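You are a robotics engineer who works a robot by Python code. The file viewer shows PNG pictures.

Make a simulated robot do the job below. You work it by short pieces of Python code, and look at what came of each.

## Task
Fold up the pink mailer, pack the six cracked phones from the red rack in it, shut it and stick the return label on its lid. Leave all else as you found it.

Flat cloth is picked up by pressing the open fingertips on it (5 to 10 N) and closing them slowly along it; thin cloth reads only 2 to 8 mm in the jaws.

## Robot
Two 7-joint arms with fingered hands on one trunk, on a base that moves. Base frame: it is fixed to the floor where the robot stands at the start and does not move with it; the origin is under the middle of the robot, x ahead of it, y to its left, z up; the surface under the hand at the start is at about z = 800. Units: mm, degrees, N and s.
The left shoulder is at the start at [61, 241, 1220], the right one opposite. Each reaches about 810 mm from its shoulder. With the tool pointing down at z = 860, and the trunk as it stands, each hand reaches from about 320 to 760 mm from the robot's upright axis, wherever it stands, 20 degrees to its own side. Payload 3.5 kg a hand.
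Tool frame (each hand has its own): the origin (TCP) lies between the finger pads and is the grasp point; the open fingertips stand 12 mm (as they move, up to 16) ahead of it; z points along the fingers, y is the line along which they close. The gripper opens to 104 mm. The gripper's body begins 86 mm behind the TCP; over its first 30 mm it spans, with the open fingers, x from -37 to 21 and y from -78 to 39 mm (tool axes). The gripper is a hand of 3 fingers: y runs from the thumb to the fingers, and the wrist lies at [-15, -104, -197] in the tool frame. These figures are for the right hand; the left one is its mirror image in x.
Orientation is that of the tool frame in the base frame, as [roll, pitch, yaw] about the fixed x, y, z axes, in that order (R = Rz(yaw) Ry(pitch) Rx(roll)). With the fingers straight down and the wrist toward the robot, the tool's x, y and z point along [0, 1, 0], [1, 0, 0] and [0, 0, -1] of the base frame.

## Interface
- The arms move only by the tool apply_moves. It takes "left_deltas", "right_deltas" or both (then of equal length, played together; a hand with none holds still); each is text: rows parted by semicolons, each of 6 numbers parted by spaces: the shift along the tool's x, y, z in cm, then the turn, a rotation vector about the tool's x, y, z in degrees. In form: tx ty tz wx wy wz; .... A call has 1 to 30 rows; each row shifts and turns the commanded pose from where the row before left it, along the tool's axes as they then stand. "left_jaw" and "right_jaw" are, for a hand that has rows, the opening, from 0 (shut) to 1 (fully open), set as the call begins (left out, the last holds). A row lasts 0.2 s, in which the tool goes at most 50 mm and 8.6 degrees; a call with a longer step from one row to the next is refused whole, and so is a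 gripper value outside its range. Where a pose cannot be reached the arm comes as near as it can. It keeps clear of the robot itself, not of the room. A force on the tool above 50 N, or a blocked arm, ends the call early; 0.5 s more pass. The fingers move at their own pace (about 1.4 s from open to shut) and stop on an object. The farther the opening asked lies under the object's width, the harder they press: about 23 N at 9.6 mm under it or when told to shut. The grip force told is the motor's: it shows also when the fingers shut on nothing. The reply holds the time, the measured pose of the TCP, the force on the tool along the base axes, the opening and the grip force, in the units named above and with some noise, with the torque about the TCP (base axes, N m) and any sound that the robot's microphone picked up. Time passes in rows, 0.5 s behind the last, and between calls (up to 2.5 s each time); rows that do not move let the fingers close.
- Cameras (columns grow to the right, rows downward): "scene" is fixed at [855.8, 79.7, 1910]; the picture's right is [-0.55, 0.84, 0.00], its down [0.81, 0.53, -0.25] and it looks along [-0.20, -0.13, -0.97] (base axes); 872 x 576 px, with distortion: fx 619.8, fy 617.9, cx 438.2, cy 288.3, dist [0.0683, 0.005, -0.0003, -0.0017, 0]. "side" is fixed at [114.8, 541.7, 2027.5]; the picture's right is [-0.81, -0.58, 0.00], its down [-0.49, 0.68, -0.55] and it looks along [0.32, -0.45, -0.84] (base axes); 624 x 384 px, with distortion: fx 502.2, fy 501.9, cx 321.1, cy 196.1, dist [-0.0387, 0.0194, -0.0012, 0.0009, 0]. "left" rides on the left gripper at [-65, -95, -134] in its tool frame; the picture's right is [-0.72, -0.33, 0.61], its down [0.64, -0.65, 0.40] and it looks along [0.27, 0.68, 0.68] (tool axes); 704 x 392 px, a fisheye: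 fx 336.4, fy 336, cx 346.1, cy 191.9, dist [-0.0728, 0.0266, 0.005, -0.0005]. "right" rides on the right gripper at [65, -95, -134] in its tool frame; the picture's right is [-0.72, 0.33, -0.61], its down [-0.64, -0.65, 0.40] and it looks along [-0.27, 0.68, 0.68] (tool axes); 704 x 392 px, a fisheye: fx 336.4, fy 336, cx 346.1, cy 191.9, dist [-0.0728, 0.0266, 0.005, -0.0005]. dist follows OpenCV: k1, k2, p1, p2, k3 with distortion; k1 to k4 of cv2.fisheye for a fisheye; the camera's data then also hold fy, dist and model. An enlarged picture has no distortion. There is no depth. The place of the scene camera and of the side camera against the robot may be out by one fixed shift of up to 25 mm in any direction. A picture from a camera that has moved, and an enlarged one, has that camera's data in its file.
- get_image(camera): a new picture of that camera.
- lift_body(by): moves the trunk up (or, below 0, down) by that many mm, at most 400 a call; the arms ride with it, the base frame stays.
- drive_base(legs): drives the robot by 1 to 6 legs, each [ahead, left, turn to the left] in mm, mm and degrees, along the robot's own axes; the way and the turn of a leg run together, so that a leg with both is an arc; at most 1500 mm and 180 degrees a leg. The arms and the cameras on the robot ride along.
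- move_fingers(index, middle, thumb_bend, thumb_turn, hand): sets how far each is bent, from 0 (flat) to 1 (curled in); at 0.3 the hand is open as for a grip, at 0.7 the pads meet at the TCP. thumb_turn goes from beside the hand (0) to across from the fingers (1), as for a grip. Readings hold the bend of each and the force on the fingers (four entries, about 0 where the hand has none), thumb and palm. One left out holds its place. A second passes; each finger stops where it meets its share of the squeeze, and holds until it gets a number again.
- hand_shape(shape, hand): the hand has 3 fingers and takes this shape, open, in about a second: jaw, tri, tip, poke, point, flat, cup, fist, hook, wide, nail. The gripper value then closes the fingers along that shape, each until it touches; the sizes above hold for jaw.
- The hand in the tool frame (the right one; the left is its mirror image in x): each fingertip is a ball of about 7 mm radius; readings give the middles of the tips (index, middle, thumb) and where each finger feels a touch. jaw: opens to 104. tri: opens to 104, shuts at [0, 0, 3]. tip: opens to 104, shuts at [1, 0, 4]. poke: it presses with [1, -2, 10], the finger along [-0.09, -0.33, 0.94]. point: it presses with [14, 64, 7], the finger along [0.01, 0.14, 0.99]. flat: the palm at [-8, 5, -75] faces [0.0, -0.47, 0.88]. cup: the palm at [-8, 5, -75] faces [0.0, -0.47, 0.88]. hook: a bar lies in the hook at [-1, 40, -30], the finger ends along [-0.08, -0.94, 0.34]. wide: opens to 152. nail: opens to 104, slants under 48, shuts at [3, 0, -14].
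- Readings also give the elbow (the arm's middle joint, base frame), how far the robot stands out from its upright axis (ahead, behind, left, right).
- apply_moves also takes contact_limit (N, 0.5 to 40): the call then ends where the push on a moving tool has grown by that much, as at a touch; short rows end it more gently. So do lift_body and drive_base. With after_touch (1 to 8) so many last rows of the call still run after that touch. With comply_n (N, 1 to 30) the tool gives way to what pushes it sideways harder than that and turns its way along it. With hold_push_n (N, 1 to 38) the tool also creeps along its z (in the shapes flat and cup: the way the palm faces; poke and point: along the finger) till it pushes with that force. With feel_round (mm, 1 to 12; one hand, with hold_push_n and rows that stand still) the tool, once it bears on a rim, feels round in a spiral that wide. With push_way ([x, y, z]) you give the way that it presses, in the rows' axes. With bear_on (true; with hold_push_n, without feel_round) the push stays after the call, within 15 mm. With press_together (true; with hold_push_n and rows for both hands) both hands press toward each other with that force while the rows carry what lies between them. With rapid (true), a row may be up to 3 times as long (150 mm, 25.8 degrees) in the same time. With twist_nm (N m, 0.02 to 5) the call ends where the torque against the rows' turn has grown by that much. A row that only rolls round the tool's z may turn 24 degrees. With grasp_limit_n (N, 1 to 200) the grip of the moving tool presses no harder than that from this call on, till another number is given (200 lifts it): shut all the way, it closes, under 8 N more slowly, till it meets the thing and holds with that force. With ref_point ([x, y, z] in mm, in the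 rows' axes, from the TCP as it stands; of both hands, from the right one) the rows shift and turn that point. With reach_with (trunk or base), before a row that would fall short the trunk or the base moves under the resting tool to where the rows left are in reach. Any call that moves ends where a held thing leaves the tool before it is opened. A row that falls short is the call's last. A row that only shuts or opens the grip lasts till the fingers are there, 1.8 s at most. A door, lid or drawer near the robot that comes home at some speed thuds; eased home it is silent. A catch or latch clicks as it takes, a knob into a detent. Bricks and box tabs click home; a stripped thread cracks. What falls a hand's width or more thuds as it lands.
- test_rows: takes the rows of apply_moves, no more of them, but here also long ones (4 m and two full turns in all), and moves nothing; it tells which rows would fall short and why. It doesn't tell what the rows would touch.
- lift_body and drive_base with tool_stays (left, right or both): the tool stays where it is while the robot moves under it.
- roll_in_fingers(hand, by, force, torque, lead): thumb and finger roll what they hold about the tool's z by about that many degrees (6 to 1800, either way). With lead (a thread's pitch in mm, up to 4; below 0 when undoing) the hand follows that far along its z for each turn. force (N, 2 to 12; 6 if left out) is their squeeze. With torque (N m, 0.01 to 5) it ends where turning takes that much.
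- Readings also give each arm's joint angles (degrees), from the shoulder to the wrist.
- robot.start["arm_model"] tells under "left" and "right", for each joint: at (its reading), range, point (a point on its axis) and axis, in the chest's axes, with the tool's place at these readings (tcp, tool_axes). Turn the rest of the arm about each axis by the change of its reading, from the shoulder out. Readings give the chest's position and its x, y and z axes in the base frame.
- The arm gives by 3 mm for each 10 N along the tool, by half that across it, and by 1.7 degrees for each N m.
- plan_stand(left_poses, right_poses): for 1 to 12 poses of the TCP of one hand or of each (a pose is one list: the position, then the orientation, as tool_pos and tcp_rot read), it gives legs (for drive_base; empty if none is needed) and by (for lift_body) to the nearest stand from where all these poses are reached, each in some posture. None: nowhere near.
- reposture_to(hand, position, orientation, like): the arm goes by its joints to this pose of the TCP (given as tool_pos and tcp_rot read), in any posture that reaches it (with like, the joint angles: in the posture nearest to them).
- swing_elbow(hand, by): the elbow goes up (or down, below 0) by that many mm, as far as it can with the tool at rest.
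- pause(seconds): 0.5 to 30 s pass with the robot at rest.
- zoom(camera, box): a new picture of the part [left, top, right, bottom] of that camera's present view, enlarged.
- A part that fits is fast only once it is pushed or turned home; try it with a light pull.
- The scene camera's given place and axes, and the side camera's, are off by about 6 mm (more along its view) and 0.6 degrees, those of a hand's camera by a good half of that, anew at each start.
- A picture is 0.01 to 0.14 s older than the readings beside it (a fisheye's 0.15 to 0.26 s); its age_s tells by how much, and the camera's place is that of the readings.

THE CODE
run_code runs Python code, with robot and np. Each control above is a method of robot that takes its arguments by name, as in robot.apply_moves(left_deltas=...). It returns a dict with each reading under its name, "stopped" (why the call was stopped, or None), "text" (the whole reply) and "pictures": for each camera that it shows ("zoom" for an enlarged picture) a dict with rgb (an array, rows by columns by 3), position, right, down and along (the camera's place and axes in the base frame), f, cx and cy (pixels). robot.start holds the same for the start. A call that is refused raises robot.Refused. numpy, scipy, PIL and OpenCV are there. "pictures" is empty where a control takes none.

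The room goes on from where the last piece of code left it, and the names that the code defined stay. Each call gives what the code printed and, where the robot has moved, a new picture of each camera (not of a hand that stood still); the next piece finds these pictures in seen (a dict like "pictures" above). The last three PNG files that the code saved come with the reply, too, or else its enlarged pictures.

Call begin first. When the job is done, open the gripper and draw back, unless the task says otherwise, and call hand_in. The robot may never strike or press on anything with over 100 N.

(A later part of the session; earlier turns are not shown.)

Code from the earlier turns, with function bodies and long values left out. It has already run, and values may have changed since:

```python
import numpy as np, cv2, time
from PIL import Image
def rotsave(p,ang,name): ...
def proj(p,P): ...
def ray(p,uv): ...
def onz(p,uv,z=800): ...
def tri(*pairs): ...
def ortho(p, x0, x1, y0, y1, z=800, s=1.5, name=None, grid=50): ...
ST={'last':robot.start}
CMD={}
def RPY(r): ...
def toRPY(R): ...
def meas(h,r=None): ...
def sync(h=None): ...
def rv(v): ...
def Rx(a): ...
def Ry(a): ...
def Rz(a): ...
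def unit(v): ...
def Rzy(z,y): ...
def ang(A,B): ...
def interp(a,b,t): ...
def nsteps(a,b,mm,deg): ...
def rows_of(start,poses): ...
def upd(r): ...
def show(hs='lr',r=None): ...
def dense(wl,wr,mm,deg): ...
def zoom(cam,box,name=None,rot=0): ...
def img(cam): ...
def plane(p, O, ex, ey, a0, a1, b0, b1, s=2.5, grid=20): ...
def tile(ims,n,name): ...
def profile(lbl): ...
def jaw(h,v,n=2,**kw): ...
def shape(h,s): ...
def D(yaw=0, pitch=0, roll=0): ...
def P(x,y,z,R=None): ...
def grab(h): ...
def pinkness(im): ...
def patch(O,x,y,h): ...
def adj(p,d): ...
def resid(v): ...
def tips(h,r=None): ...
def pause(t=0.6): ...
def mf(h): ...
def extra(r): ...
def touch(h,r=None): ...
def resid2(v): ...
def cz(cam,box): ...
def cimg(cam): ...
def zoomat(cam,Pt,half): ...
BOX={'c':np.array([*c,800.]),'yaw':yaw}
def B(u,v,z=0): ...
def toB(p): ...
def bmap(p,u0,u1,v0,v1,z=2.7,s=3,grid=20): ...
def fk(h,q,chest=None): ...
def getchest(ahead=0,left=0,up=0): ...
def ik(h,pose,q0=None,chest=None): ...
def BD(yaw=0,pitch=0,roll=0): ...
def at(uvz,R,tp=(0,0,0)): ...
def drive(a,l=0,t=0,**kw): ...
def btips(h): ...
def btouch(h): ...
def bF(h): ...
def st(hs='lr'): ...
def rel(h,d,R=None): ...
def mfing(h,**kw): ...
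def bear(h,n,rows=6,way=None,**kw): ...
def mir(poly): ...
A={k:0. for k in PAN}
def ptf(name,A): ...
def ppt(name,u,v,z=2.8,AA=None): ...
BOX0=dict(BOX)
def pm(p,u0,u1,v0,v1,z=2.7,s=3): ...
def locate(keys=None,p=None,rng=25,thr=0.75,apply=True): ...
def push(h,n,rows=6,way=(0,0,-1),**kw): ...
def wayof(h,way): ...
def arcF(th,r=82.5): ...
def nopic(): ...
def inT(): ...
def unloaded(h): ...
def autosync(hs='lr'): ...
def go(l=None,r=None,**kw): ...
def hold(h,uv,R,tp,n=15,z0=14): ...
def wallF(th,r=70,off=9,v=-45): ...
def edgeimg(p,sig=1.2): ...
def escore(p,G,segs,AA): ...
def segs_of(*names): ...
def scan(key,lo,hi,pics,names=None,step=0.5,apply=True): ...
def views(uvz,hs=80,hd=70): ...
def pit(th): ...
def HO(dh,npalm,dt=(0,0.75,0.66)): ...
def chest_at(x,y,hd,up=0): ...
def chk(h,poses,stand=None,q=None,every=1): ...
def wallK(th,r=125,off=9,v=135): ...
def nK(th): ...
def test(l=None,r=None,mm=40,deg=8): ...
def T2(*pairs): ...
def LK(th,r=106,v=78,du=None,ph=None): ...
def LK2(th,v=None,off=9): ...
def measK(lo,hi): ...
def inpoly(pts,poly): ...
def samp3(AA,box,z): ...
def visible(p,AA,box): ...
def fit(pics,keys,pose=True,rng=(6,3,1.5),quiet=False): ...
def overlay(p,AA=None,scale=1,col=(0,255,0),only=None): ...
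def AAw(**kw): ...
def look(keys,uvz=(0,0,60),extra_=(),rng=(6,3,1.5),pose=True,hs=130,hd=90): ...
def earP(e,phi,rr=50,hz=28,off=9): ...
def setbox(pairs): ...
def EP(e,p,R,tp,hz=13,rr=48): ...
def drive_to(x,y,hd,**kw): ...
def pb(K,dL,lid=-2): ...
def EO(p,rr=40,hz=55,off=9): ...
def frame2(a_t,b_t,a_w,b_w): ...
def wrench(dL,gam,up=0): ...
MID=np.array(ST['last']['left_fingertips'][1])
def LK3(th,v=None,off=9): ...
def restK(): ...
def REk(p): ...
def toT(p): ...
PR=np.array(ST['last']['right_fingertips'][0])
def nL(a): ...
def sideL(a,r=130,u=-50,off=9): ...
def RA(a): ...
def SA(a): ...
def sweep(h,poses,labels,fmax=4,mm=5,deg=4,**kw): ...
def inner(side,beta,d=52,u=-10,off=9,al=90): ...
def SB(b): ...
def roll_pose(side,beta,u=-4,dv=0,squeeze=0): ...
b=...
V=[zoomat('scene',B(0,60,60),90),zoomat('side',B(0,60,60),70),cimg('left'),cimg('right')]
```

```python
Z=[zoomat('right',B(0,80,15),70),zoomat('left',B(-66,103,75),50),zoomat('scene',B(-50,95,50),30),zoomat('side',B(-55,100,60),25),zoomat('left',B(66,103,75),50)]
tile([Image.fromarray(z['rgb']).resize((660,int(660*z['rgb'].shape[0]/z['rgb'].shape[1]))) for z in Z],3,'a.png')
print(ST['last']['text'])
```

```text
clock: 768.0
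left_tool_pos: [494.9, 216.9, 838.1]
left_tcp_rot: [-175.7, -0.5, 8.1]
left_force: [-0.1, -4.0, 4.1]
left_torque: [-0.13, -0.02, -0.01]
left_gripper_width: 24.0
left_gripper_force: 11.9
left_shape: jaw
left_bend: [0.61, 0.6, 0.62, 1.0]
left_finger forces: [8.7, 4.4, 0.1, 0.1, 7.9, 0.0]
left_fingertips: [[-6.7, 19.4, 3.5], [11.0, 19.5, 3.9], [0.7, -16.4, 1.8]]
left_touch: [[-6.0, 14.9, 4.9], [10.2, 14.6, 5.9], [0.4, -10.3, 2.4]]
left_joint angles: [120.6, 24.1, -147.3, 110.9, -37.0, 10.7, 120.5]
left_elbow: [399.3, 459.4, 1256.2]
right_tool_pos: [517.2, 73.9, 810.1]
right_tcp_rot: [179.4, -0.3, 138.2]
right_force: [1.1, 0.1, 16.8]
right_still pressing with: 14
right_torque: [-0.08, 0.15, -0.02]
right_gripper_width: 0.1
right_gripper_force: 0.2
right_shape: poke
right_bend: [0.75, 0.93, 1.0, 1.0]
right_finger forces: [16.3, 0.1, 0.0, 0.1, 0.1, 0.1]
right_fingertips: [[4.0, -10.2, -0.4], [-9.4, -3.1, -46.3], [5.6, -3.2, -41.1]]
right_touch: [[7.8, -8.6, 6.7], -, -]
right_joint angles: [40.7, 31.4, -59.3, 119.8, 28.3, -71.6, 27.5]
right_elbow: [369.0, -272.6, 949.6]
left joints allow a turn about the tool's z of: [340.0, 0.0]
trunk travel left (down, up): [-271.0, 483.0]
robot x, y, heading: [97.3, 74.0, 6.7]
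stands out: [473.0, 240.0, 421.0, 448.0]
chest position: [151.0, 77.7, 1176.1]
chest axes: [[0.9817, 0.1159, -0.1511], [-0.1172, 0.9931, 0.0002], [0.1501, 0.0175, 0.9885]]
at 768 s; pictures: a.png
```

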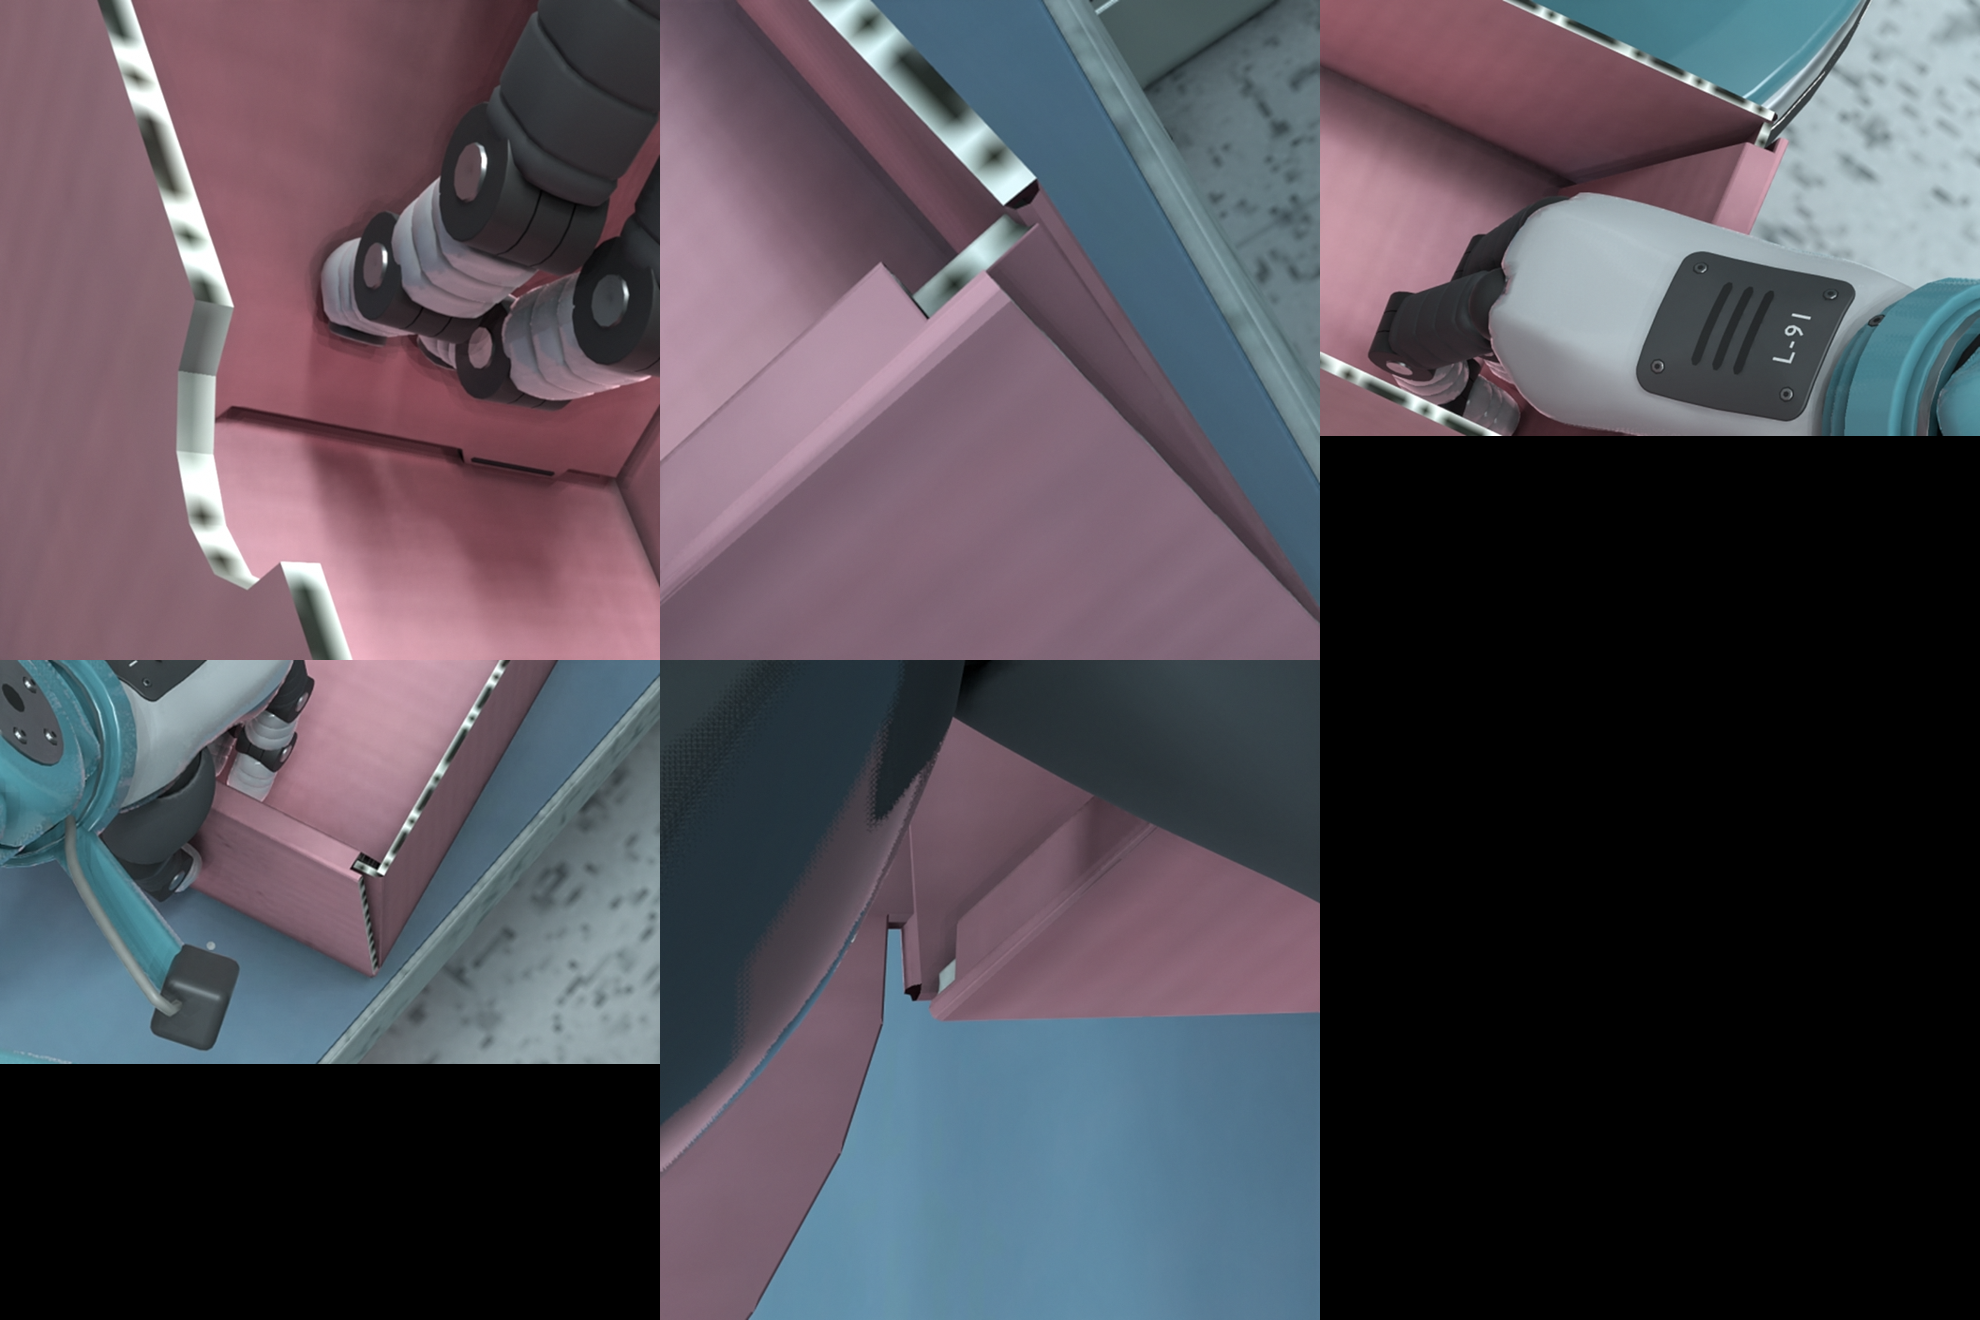

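```python
p0,R0=CMD['l'][0].copy(),CMD['l'][1].copy()
Rb=Rz(BOX['yaw'])
print(np.round(toB(p0),1))
for o,dv,dz in [(0.17,2.0,2.0),(0.125,4.0,3.5),(0.08,6.0,4.5)]:
    r=go(l=(p0+Rb@[0,dv,dz],R0),lj=o,mm=2,quiet=True)
    print(o,r['stopped'],bF('l'),ST['last']['left_finger forces'],ST['last']['left_gripper_width'],btips('l').tolist(),extra(r),bF('r'))
    if ST['last']['left_gripper_width']<13 or r['stopped']: break
Z=[zoomat('right',B(0,90,15),70),zoomat('left',B(-66,103,75),50),zoomat('scene',B(-50,95,50),30)]
tile([Image.fromarray(z['rgb']).resize((660,int(660*z['rgb'].shape[0]/z['rgb'].shape[1]))) for z in Z],3,'a.png')
```

```text
[ -4.  100.9  34.6]
0.17 None [ 0.3 -6.9  2.1] [10.4, 5.9, 0.1, 0.1, 10.1, 0.1] 24.0 [[-9.6, 83.1, 32.8], [6.9, 82.7, 33.7], [-4.6, 116.7, 37.8]] [] [ 0.8  0.6 11.7]
0.125 None [-0.4  1.1  0.6] [0.3, 0.1, 0.0, 0.1, 0.7, 0.1] 14.3 [[-9.1, 92.4, 36.1], [7.1, 90.6, 37.0], [-4.0, 116.3, 39.4]] ['heard: click, click'] [ 1.8  1.7 12. ]
0.08 None [-0.7 -1.2 -2.3] [3.3, 2.2, 0.0, 0.0, 4.8, 0.1] 10.2 [[-10.7, 95.5, 36.6], [6.6, 95.4, 36.0], [-4.8, 115.7, 39.5]] [] [ 3.1  1.4 14.7]
at 772 s; pictures: scene, left, side, a.png
```

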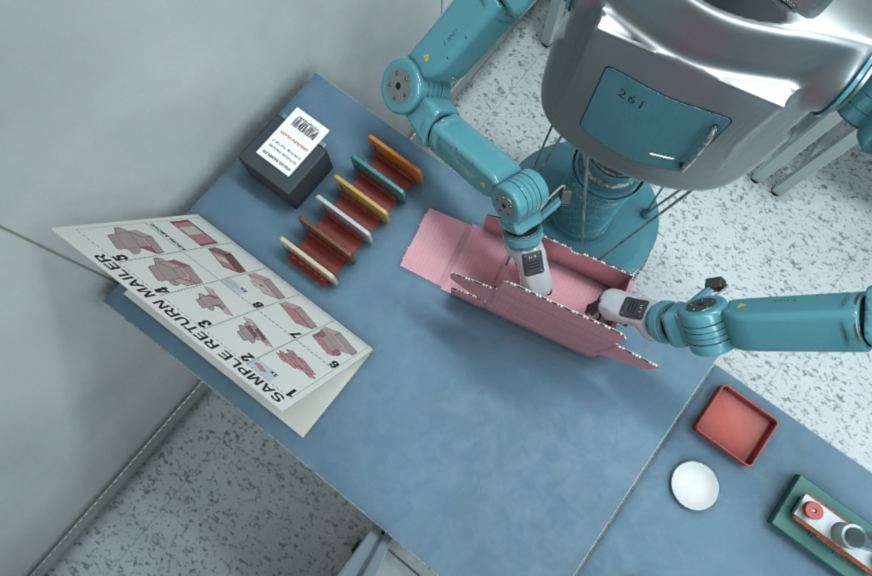

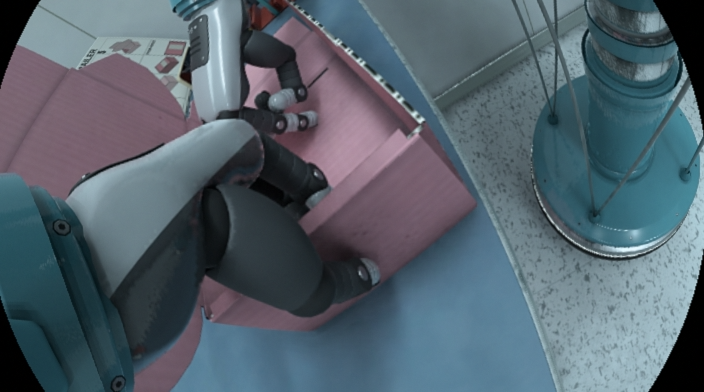

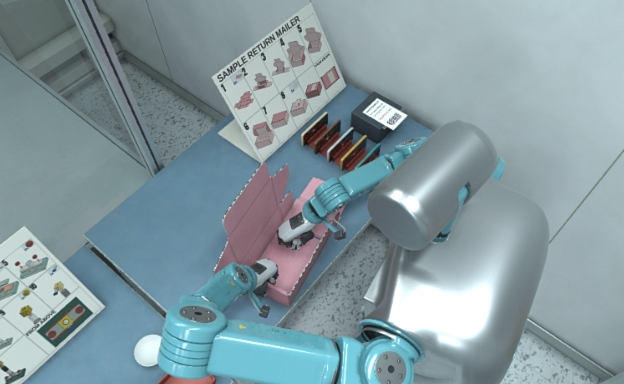

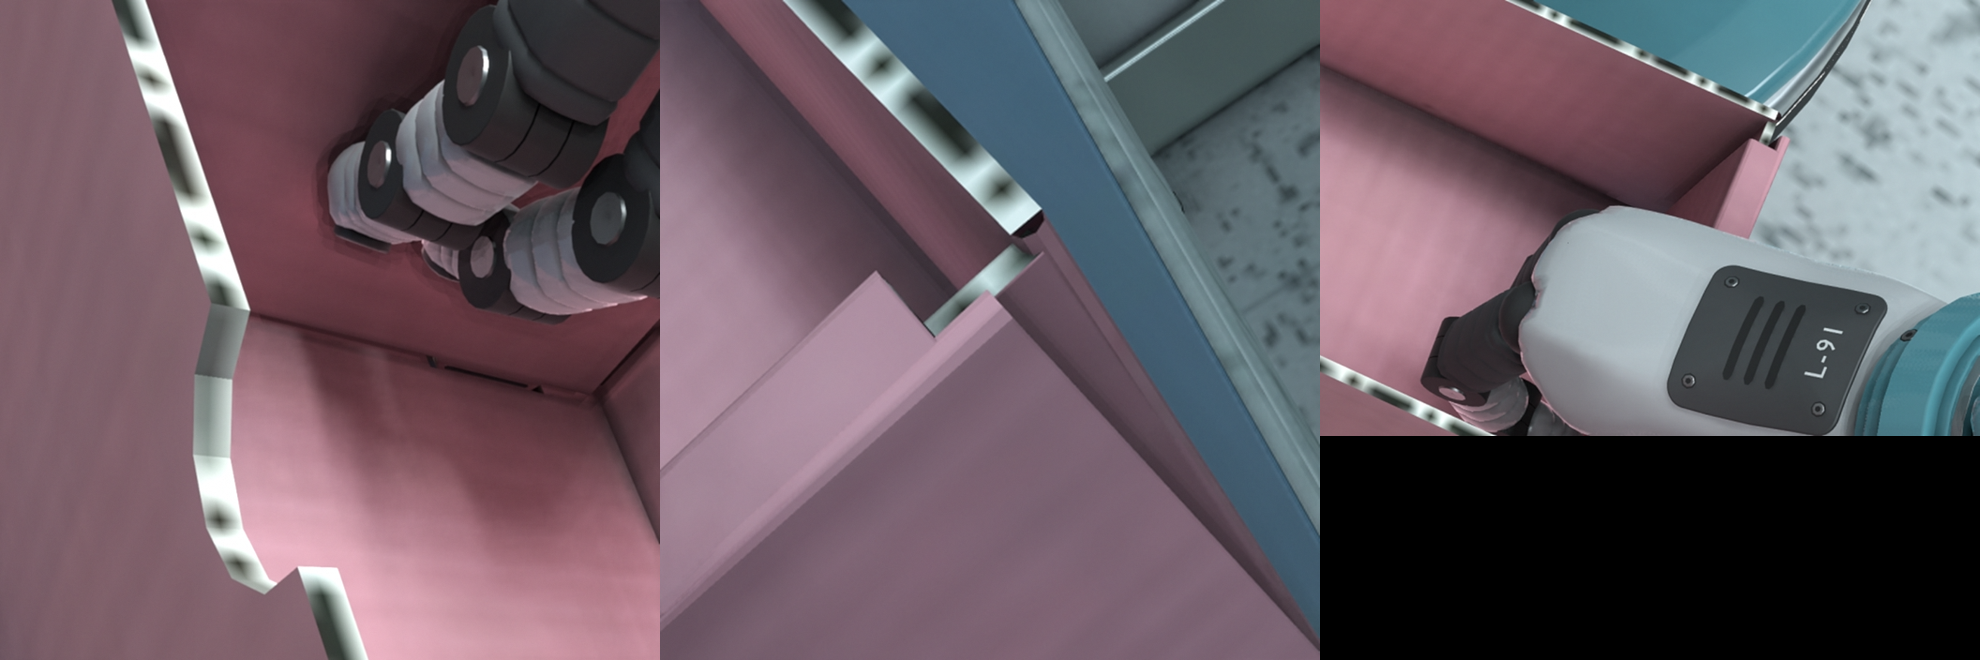

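```python
A.update(oL=90,sL=90,iL=90,eFL=90,eKL=90,K=87.5,lid=0.5,F=87)
print(PR,MID)
sync('r'); p,R=CMD['r']
go(r=(p+[0,0,20],R),mm=8,quiet=True); sync('r')
p,R=CMD['r']; go(r=(p+[0,0,130],R),mm=20,quiet=True)
print(btips('r'), bF('r'))
```

```text
[2.5 0.7 3.1] [ 10.6 106.5 -19.7]
[[ -2.3 -44.1 149.2]
 [  1.4 -55.9 198.1]
 [ -8.3 -44.5 192.9]] [-0.2 -0.1  0.1]
at 775 s; pictures: scene, right, side
```

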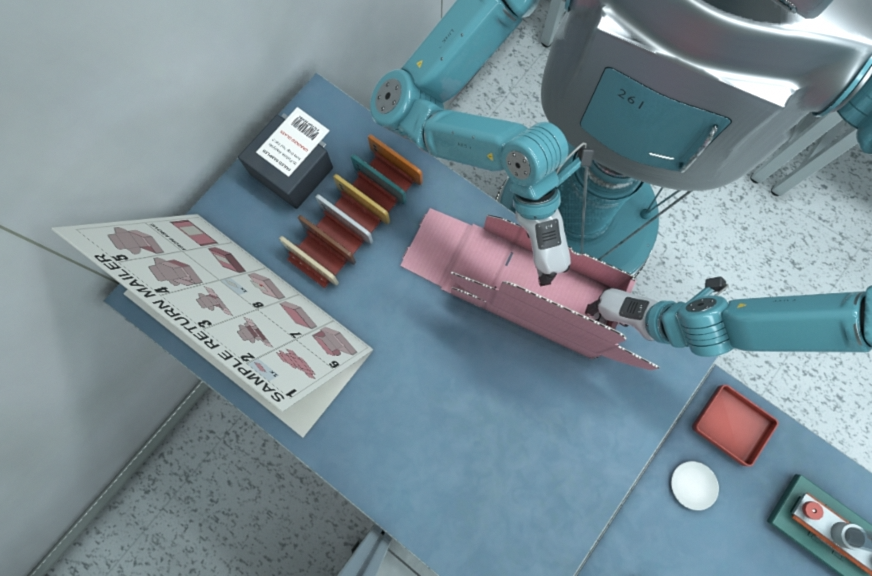

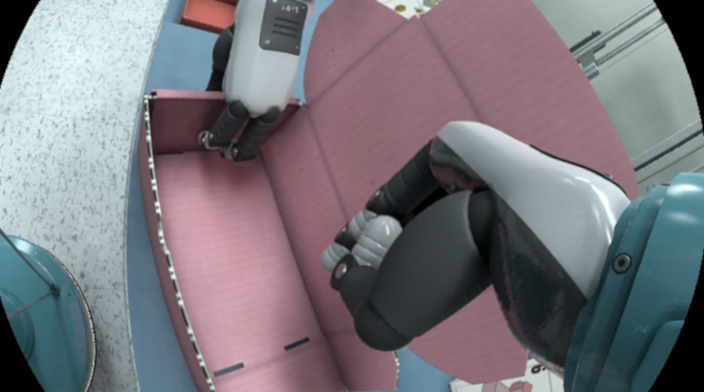

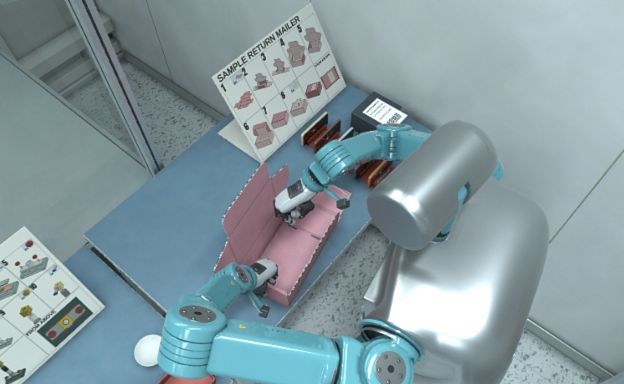

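```python
def Tp(u,v,z=0): return BOX0['c']+Rz(BOX0['yaw'])@np.array([u,v,z],float)
def carry_poses(h,uv,yawT,n=6,dz=0):
    c0=BOX['c'].copy(); y0=BOX['yaw']; c1=Tp(*uv); y1=BOX0['yaw']+yawT; p,R=CMD[h]; out=[]
    for s in np.linspace(0,1,n+1)[1:]:
        Q=Rz((y1-y0)*s); out.append((c0+(c1-c0)*s+Q@(p-c0)+[0,0,dz],Q@R))
    return out,c1,y1
print(BOX0)
pr=(Tp(-130,-190,175),Rz(BOX0['yaw'])@D(40,0,10))
print(test(r=pr))
go(r=pr,quiet=True); sync('l')
ps,c1,y1=carry_poses('l',(-100,110),-15)
print(test(l=ps)); chk('l',ps)
print(ST['last']['stands out'],ST['last']['right_elbow'])
```

```text
{'c': array([617.9, 130.4, 800. ]), 'yaw': np.float64(-3.803233731375954)}
['right hand would fall short: row 1 (row 1: joint 4 at its end (1 is at the shoulder); short by 28.0 mm and 3.0 degrees; the last pose is in reach with the trunk moved by 50.0 mm; with reach_with the robot looks for a place from which the rows are in reach)']
False
['every row is in reach']
True
l [  9 127  41] err 0 0 q [ 118   31 -143  107  -41   21  115] elbow [-75 386 440] wrist [ 29 214 246]
l [ 22 147  41] err 0 0 q [ 116   35 -140  103  -40   29  107] elbow [-81 402 426] wrist [ 49 232 246]
l [ 35 167  41] err 0 0 q [ 113   37 -137   97  -39   37   99] elbow [-84 411 415] wrist [ 69 249 246]
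l [ 49 185  41] err 0 0 q [ 111   38 -134   92  -38   44   92] elbow [-85 415 406] wrist [ 89 265 246]
l [ 61 204  41] err 0 0 q [ 109   38 -132   86  -37   51   85] elbow [-84 415 399] wrist [108 280 246]
l [ 74 221  41] err 0 0 q [ 107   38 -131   80  -36   57   78] elbow [-82 412 392] wrist [126 294 246]
[476.0, 240.0, 430.0, 529.0] [371.5, -354.4, 1016.0]
at 776 s; pictures: scene, right, side
```

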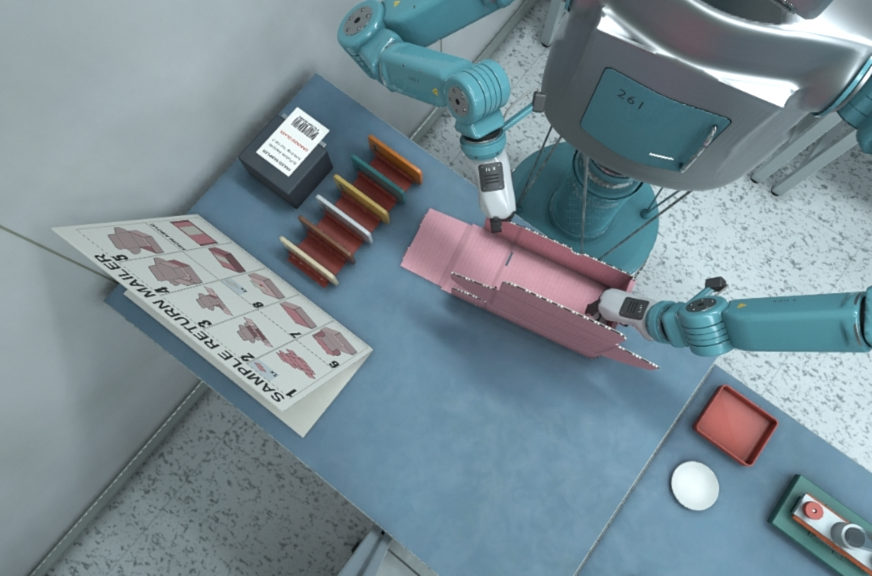

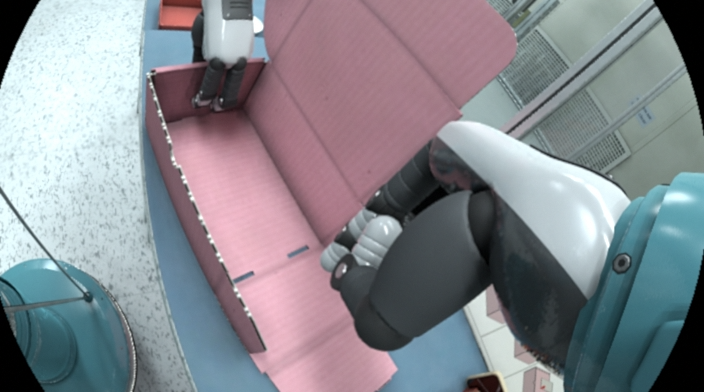

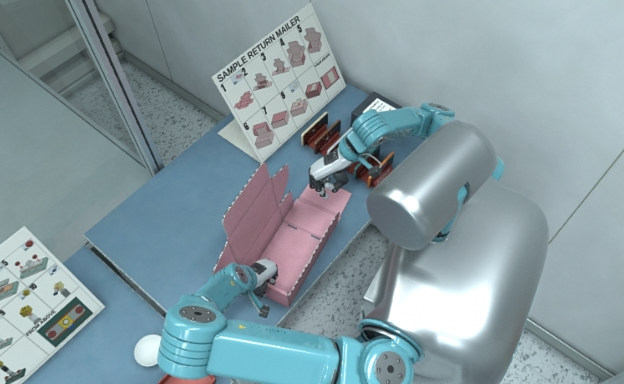

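```python
sync('r')
r=jaw('l',0.03,n=3); print(ST['last']['left_finger forces'],ST['last']['left_gripper_width'],bF('l'))
sync('l')
ps,c1,y1=carry_poses('l',(-100,110),-15,dz=2)
r=go(l=ps,mm=10,deg=2.5,quiet=True); print(r['stopped'],ST['last']['left_finger forces'],bF('l'))
BOX['c']=c1; BOX['yaw']=y1
V=look(['F','K','lid'],rng=(10,5,2),extra_=('right',)); print(inT())
tile([overlay(V[0]).resize((872,576)),overlay(V[1]).resize((872,576)),overlay(V[2],scale=1.2)],2,'a.png')
```

```text
[6.7, 3.9, 0.0, 0.0, 10.3, 0.0] 9.0 [-0.  -0.3  0. ]
None [8.3, 3.5, 0.0, 0.1, 11.9, 0.0] [-0.9 -0.3 -0.8]
fit {'F': 87.0, 'K': 87.5, 'lid': -0.8} moved [4.9 1.1] 3.2
(array([-95. , 109.8,   0. ]), np.float64(-11.8))
at 782 s; pictures: scene, left, side, a.png
```

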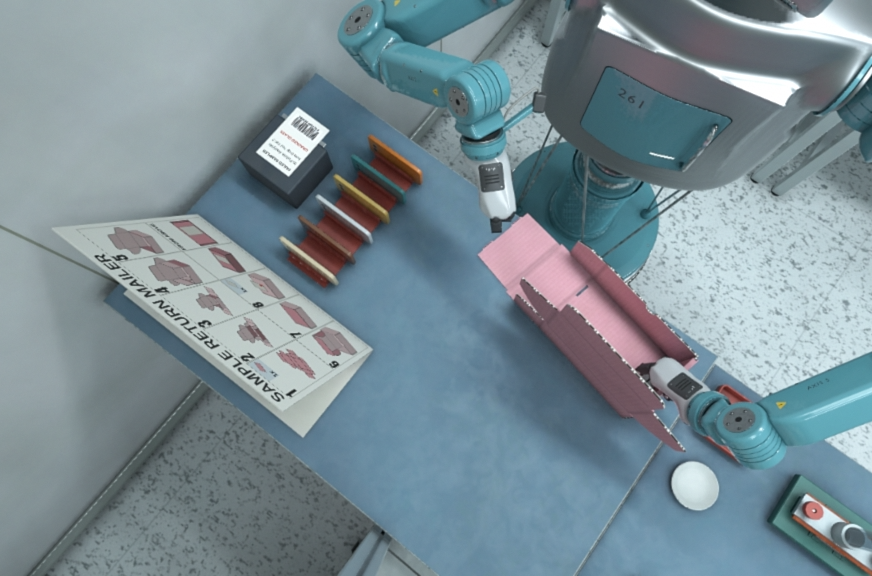

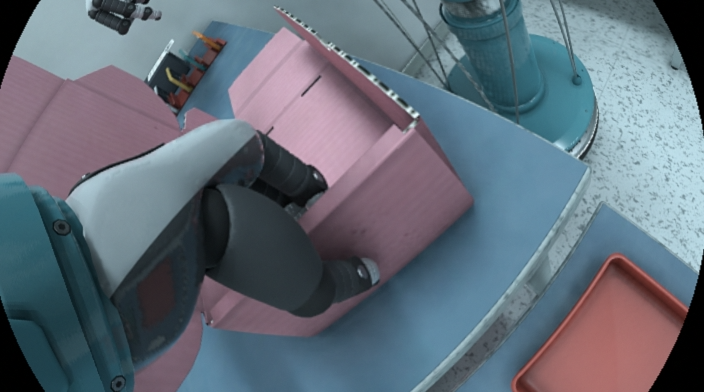

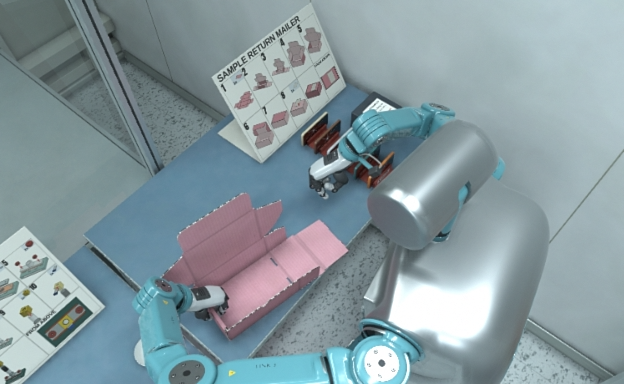

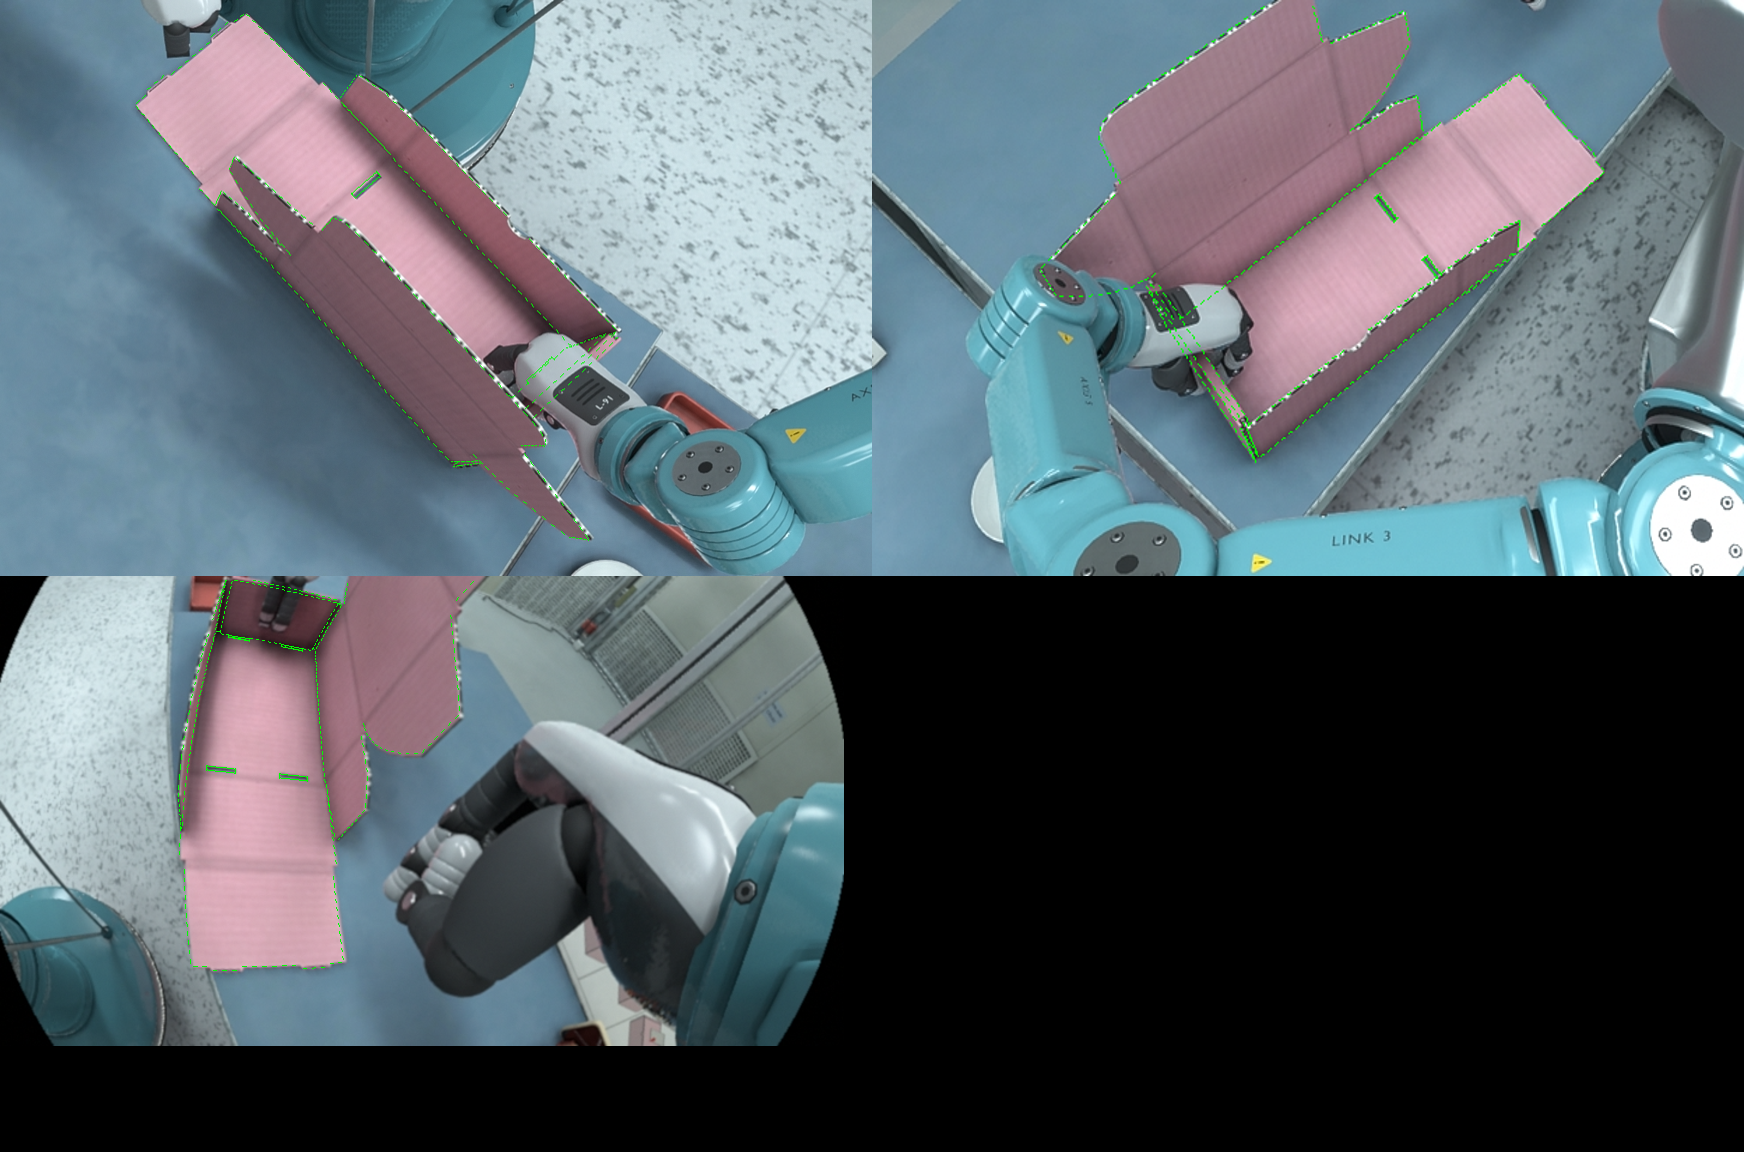

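```python
ps,c1,y1=carry_poses('l',(-103,110),-15.5,n=2,dz=-1.5)
r=go(l=ps,mm=5,deg=2,quiet=True); print(r['stopped'],bF('l'))
BOX['c']=c1; BOX['yaw']=y1
jaw('l',0.3,n=3); print(btips('l').tolist(),ST['last']['left_finger forces'])
sync('l'); r=go(l=rel('l',(-5,0,115)),mm=15,quiet=True); print(r['stopped'],bF('l'))
V=look(['F','K','lid'],rng=(6,3,1.5),extra_=('right','left')); print(inT(),BOX)
fit(V,['oL','sL','iL','dL','dR','tuck','eFR','eKR'],pose=False,rng=(4,2))
print(np.round(B(-420,-13,0),1))
tile([overlay(V[0]).resize((872,576)),overlay(V[1]).resize((872,576)),overlay(V[2],scale=1.2),overlay(V[3],scale=1.2)],2,'a.png')
```

```text
None [-0.2  0.  -0.3]
[[-9.0, 84.5, 35.5], [7.1, 83.5, 36.2], [-0.6, 129.7, 41.3]] [0.1, 0.0, 0.0, 0.0, 0.0, 0.0]
None [ 0.6  0.3 -0.2]
fit {'F': 87.4, 'K': 87.5, 'lid': -0.8} moved [5.1 2.6] 2.85
(array([-97.4, 111.1,   0. ]), np.float64(-12.65)) {'c': array([528. , 247.7, 800. ]), 'yaw': -16.453233731375956}
fit {'oL': 90.0, 'sL': 87.5, 'iL': 90.0, 'dL': -1.8, 'dR': -1.9, 'tuck': -1.9, 'eFR': -1.0, 'eKR': -1.4} moved [0. 0.] 0.0
[121.5 354.2 800. ]
at 787 s; pictures: scene, left, side, a.png
```

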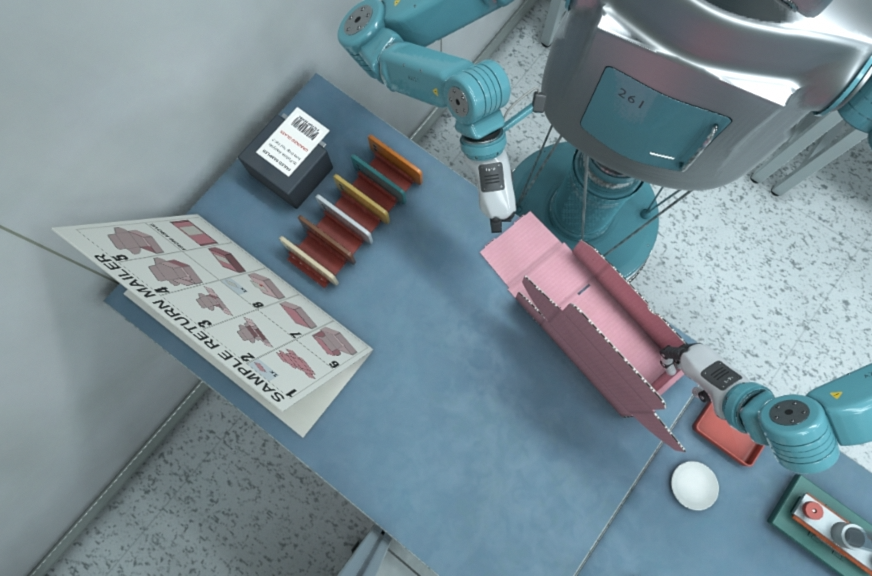

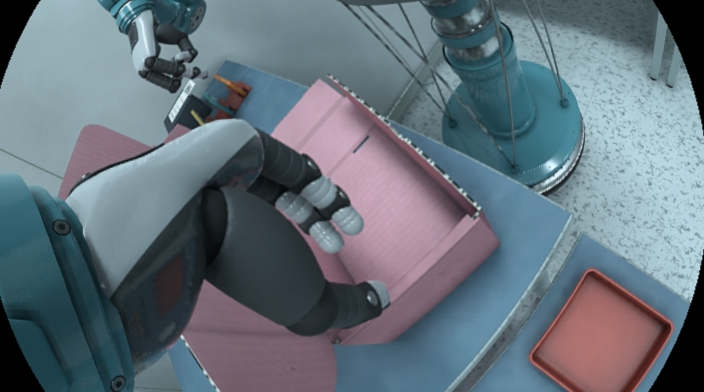

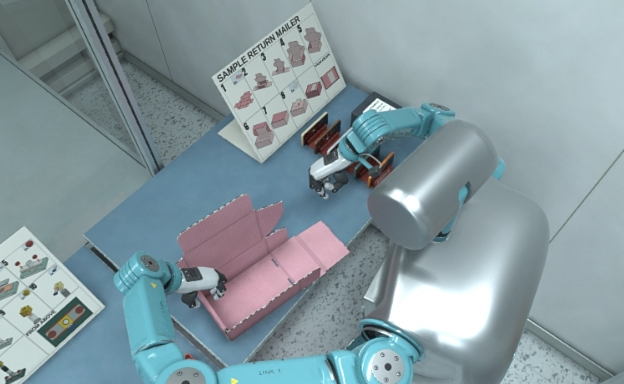

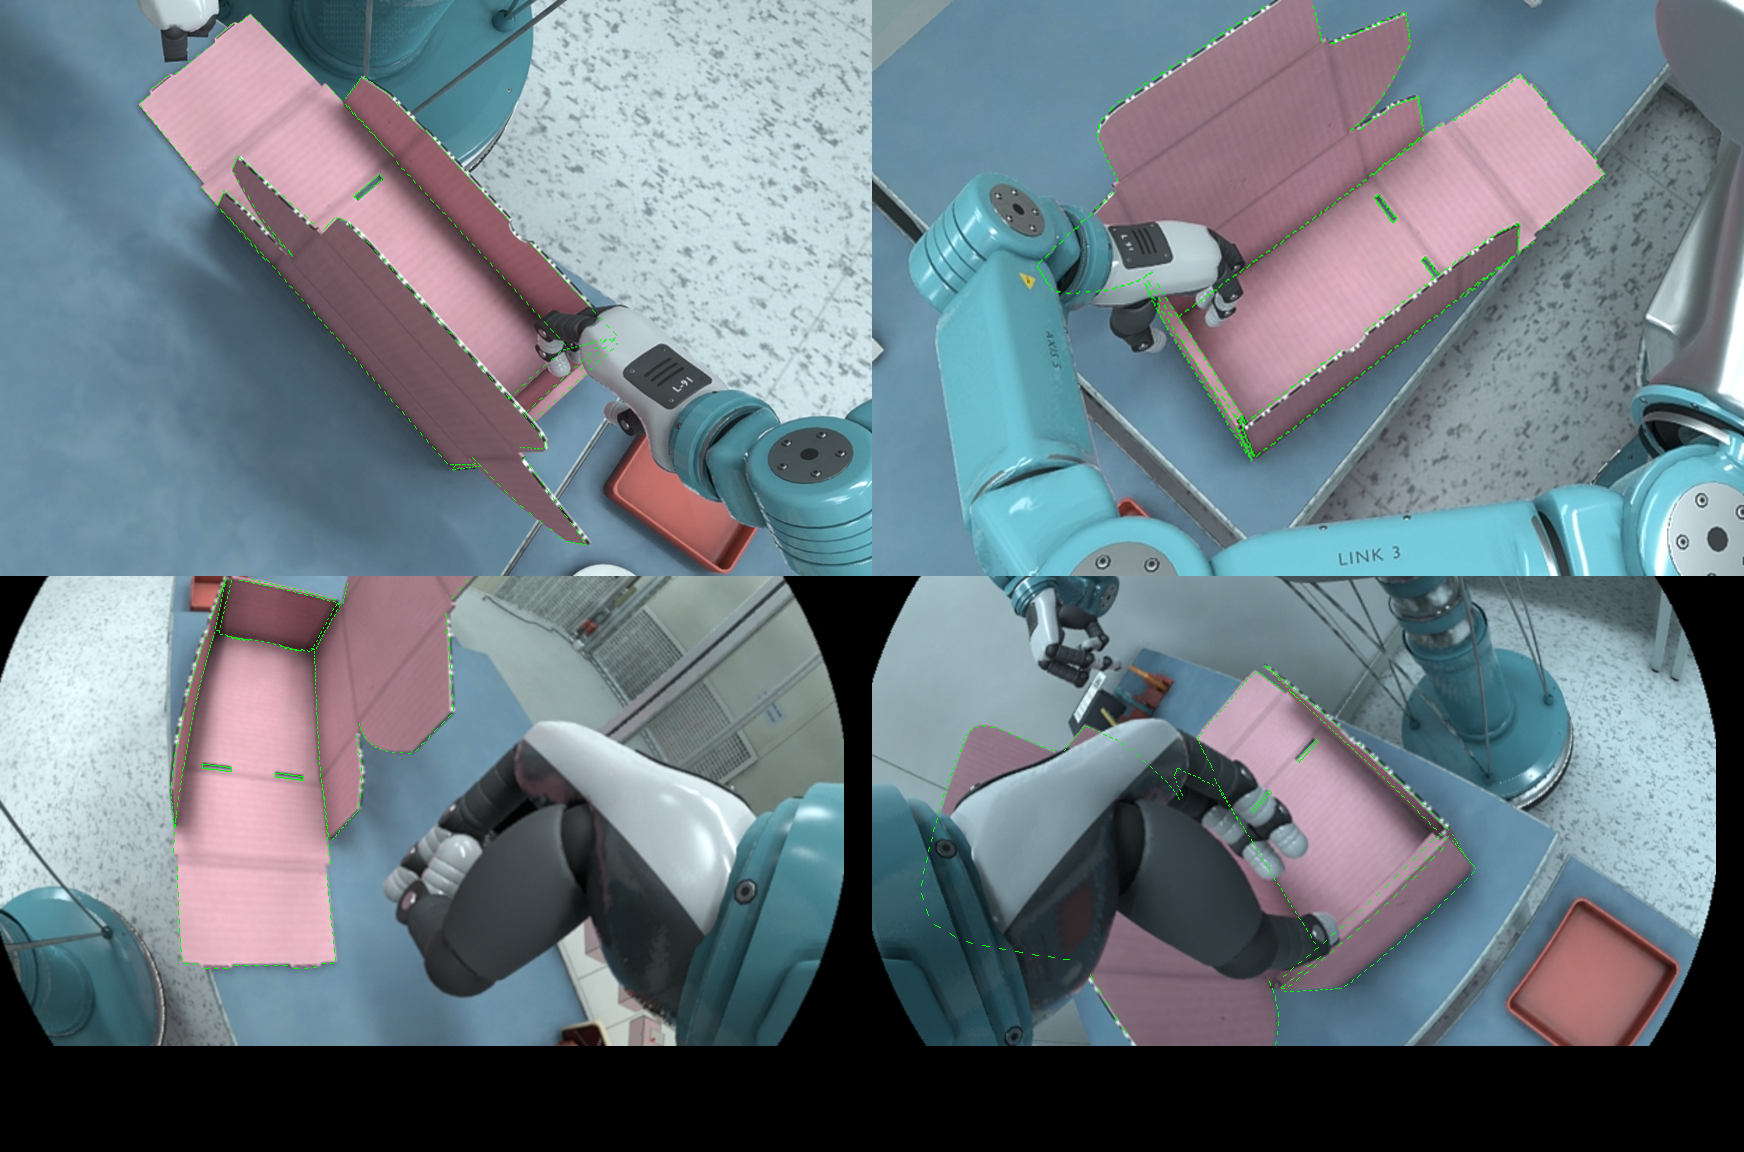

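```python
PL=np.array([-2.5,0.7,3.1])
shape('l','poke')
drive_to(121.5,354,-16.5,tool_stays='both')
st()
RLh=BD(-40)
print(test(l=[at((-10,40,150),RLh,PL),at((-10,40,12),RLh,PL)]))
chk('l',[at((-10,40,150),RLh,PL),at((-10,40,12),RLh,PL)])
print(ST['last']['left_fingertips'],ST['last']['left_bend'],ST['last']['right_fingertips'],ST['last']['right_bend'])
```

```text
[96.6, 85.4, 6.7] None ['cut short: leg 1']
l tcp [ -9.  106.8 155.2] tips [[-10.9, 106.3, 151.9], [0.3, 106.1, 202.6], [-14.9, 107.6, 196.1]] F [0.2 0.1 0. ] ff [0.0, 0.1, 0.0, 0.1, 0.0, 0.0] touch None
r tcp [  38.7 -272.6  169.9] tips [[37.6, -270.1, 167.6], [50.2, -284.1, 214.4], [37.3, -275.2, 211.4]] F [ 0.7  0.1 -0.2] ff [0.1, 0.0, 0.1, 0.1, 0.1, 0.0] touch None
['every row is in reach']
True
l [ -9  42 153] err 0 0 q [ 139   43 -147  118  -59   18  160] elbow [-290  222  505] wrist [-79 121 350]
l [-9 42 15] err 1 1 q [ 115   38 -147  108  -83    5  172] elbow [-236  224  420] wrist [-76 125 212]
[[-1.8, 0.9, 3.2], [9.3, -3.9, -47.2], [-5.9, -3.3, -40.8]] [0.71, 0.93, 1.0, 1.0] [[2.0, 1.4, 2.6], [-9.4, -3.1, -46.3], [5.6, -3.2, -41.1]] [0.71, 0.93, 1.0, 1.0]
at 789 s; pictures: scene, left, side
```

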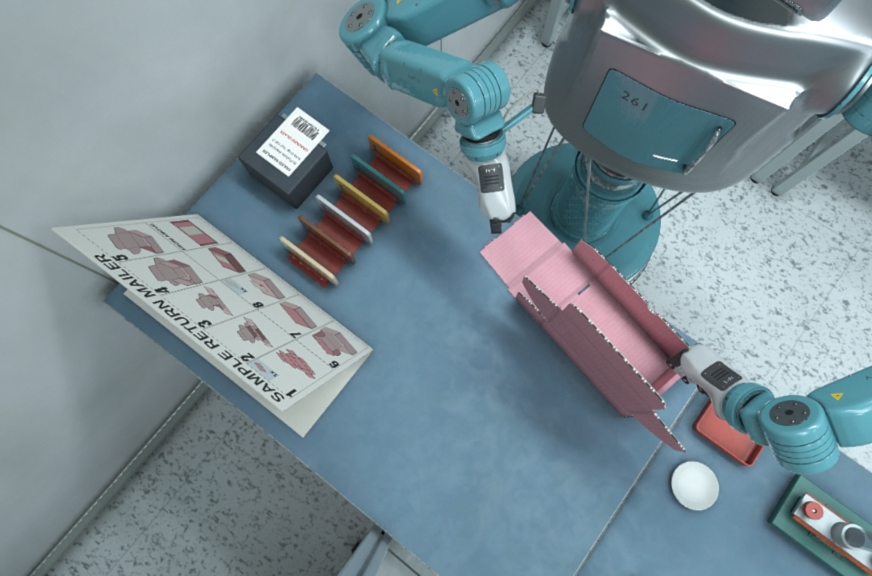

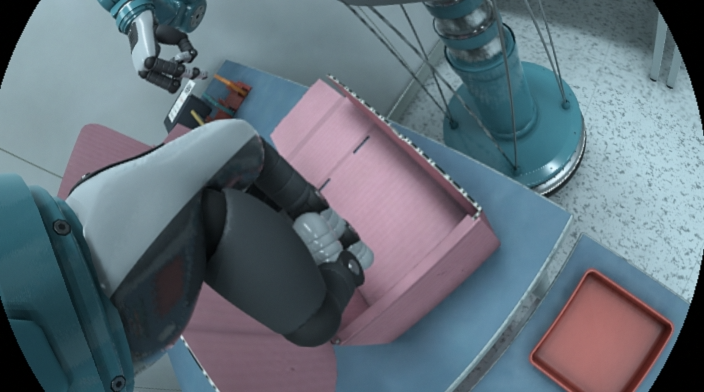

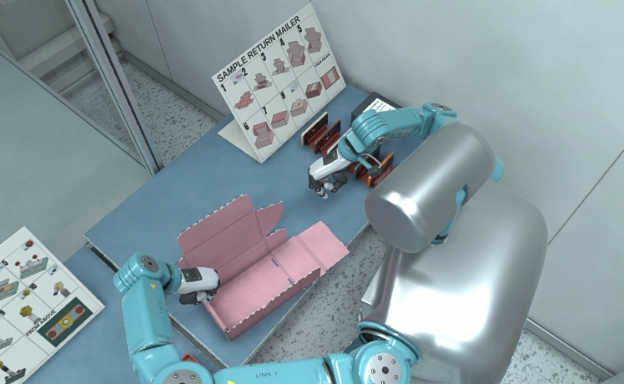

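```python
def arc_to(x,y,hd,frac=1.0,**kw):
    x0,y0,h0=ST['last']['robot x, y, heading']; d=(Rz(-h0)@[x-x0,y-y0,0])[:2]*frac; th=np.radians((hd-h0)*frac)
    Vm=np.eye(2) if abs(th)<1e-3 else np.array([[np.sin(th),-(1-np.cos(th))],[1-np.cos(th),np.sin(th)]])/th
    a=np.linalg.solve(Vm,d); r=upd(robot.drive_base(legs=[[float(a[0]),float(a[1]),float(np.degrees(th))]],**kw)); sync(); print(r['robot x, y, heading'],r['stopped'],extra(r)); return r
arc_to(121.5,354,-16.5,frac=0.5,tool_stays='left'); st()
if ST['last']['robot x, y, heading'][1]>180:
    arc_to(121.5,354,-16.5,tool_stays='left'); st()
print(ST['last']['left_joint angles'],ST['last']['right_joint angles'],ST['last']['stands out'])
```

```text
[110.5, 212.5, -5.0] None []
l tcp [ -9.4 107.  155.6] tips [[-11.2, 108.6, 152.9], [-0.1, 106.2, 203.0], [-15.7, 109.1, 197.1]] F [0.1 0.4 0.7] ff [0.1, 0.1, 0.1, 0.0, 0.0, 0.0] touch None
r tcp [   6.7 -221.4  170.7] tips [[6.1, -218.7, 168.4], [15.6, -235.1, 215.1], [4.8, -223.8, 212.2]] F [-1.1  0.5  0.1] ff [0.1, 0.0, 0.0, 0.0, 0.1, 0.0] touch None
[121.7, 353.9, -16.1] None []
l tcp [ -9.3 107.2 155.3] tips [[-11.1, 108.9, 152.6], [-0.2, 106.3, 202.7], [-15.7, 109.3, 196.8]] F [ 0.5 -0.4  0.4] ff [0.0, 0.0, 0.0, 0.0, 0.0, 0.0] touch None
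r tcp [ -44.6 -161.1  170.7] tips [[-44.7, -158.3, 168.4], [-38.6, -176.1, 215.2], [-47.0, -162.9, 212.2]] F [ 0.4 -0.8 -0.3] ff [0.1, 0.0, 0.1, 0.0, 0.0, 0.0] touch None
[123.3, 42.2, -123.8, 114.0, -54.7, 42.5, 133.3] [43.9, 49.6, -30.7, 143.7, 60.6, -88.7, 39.0] [490.0, 240.0, 499.0, 534.0]
at 796 s; pictures: scene, right, side
```

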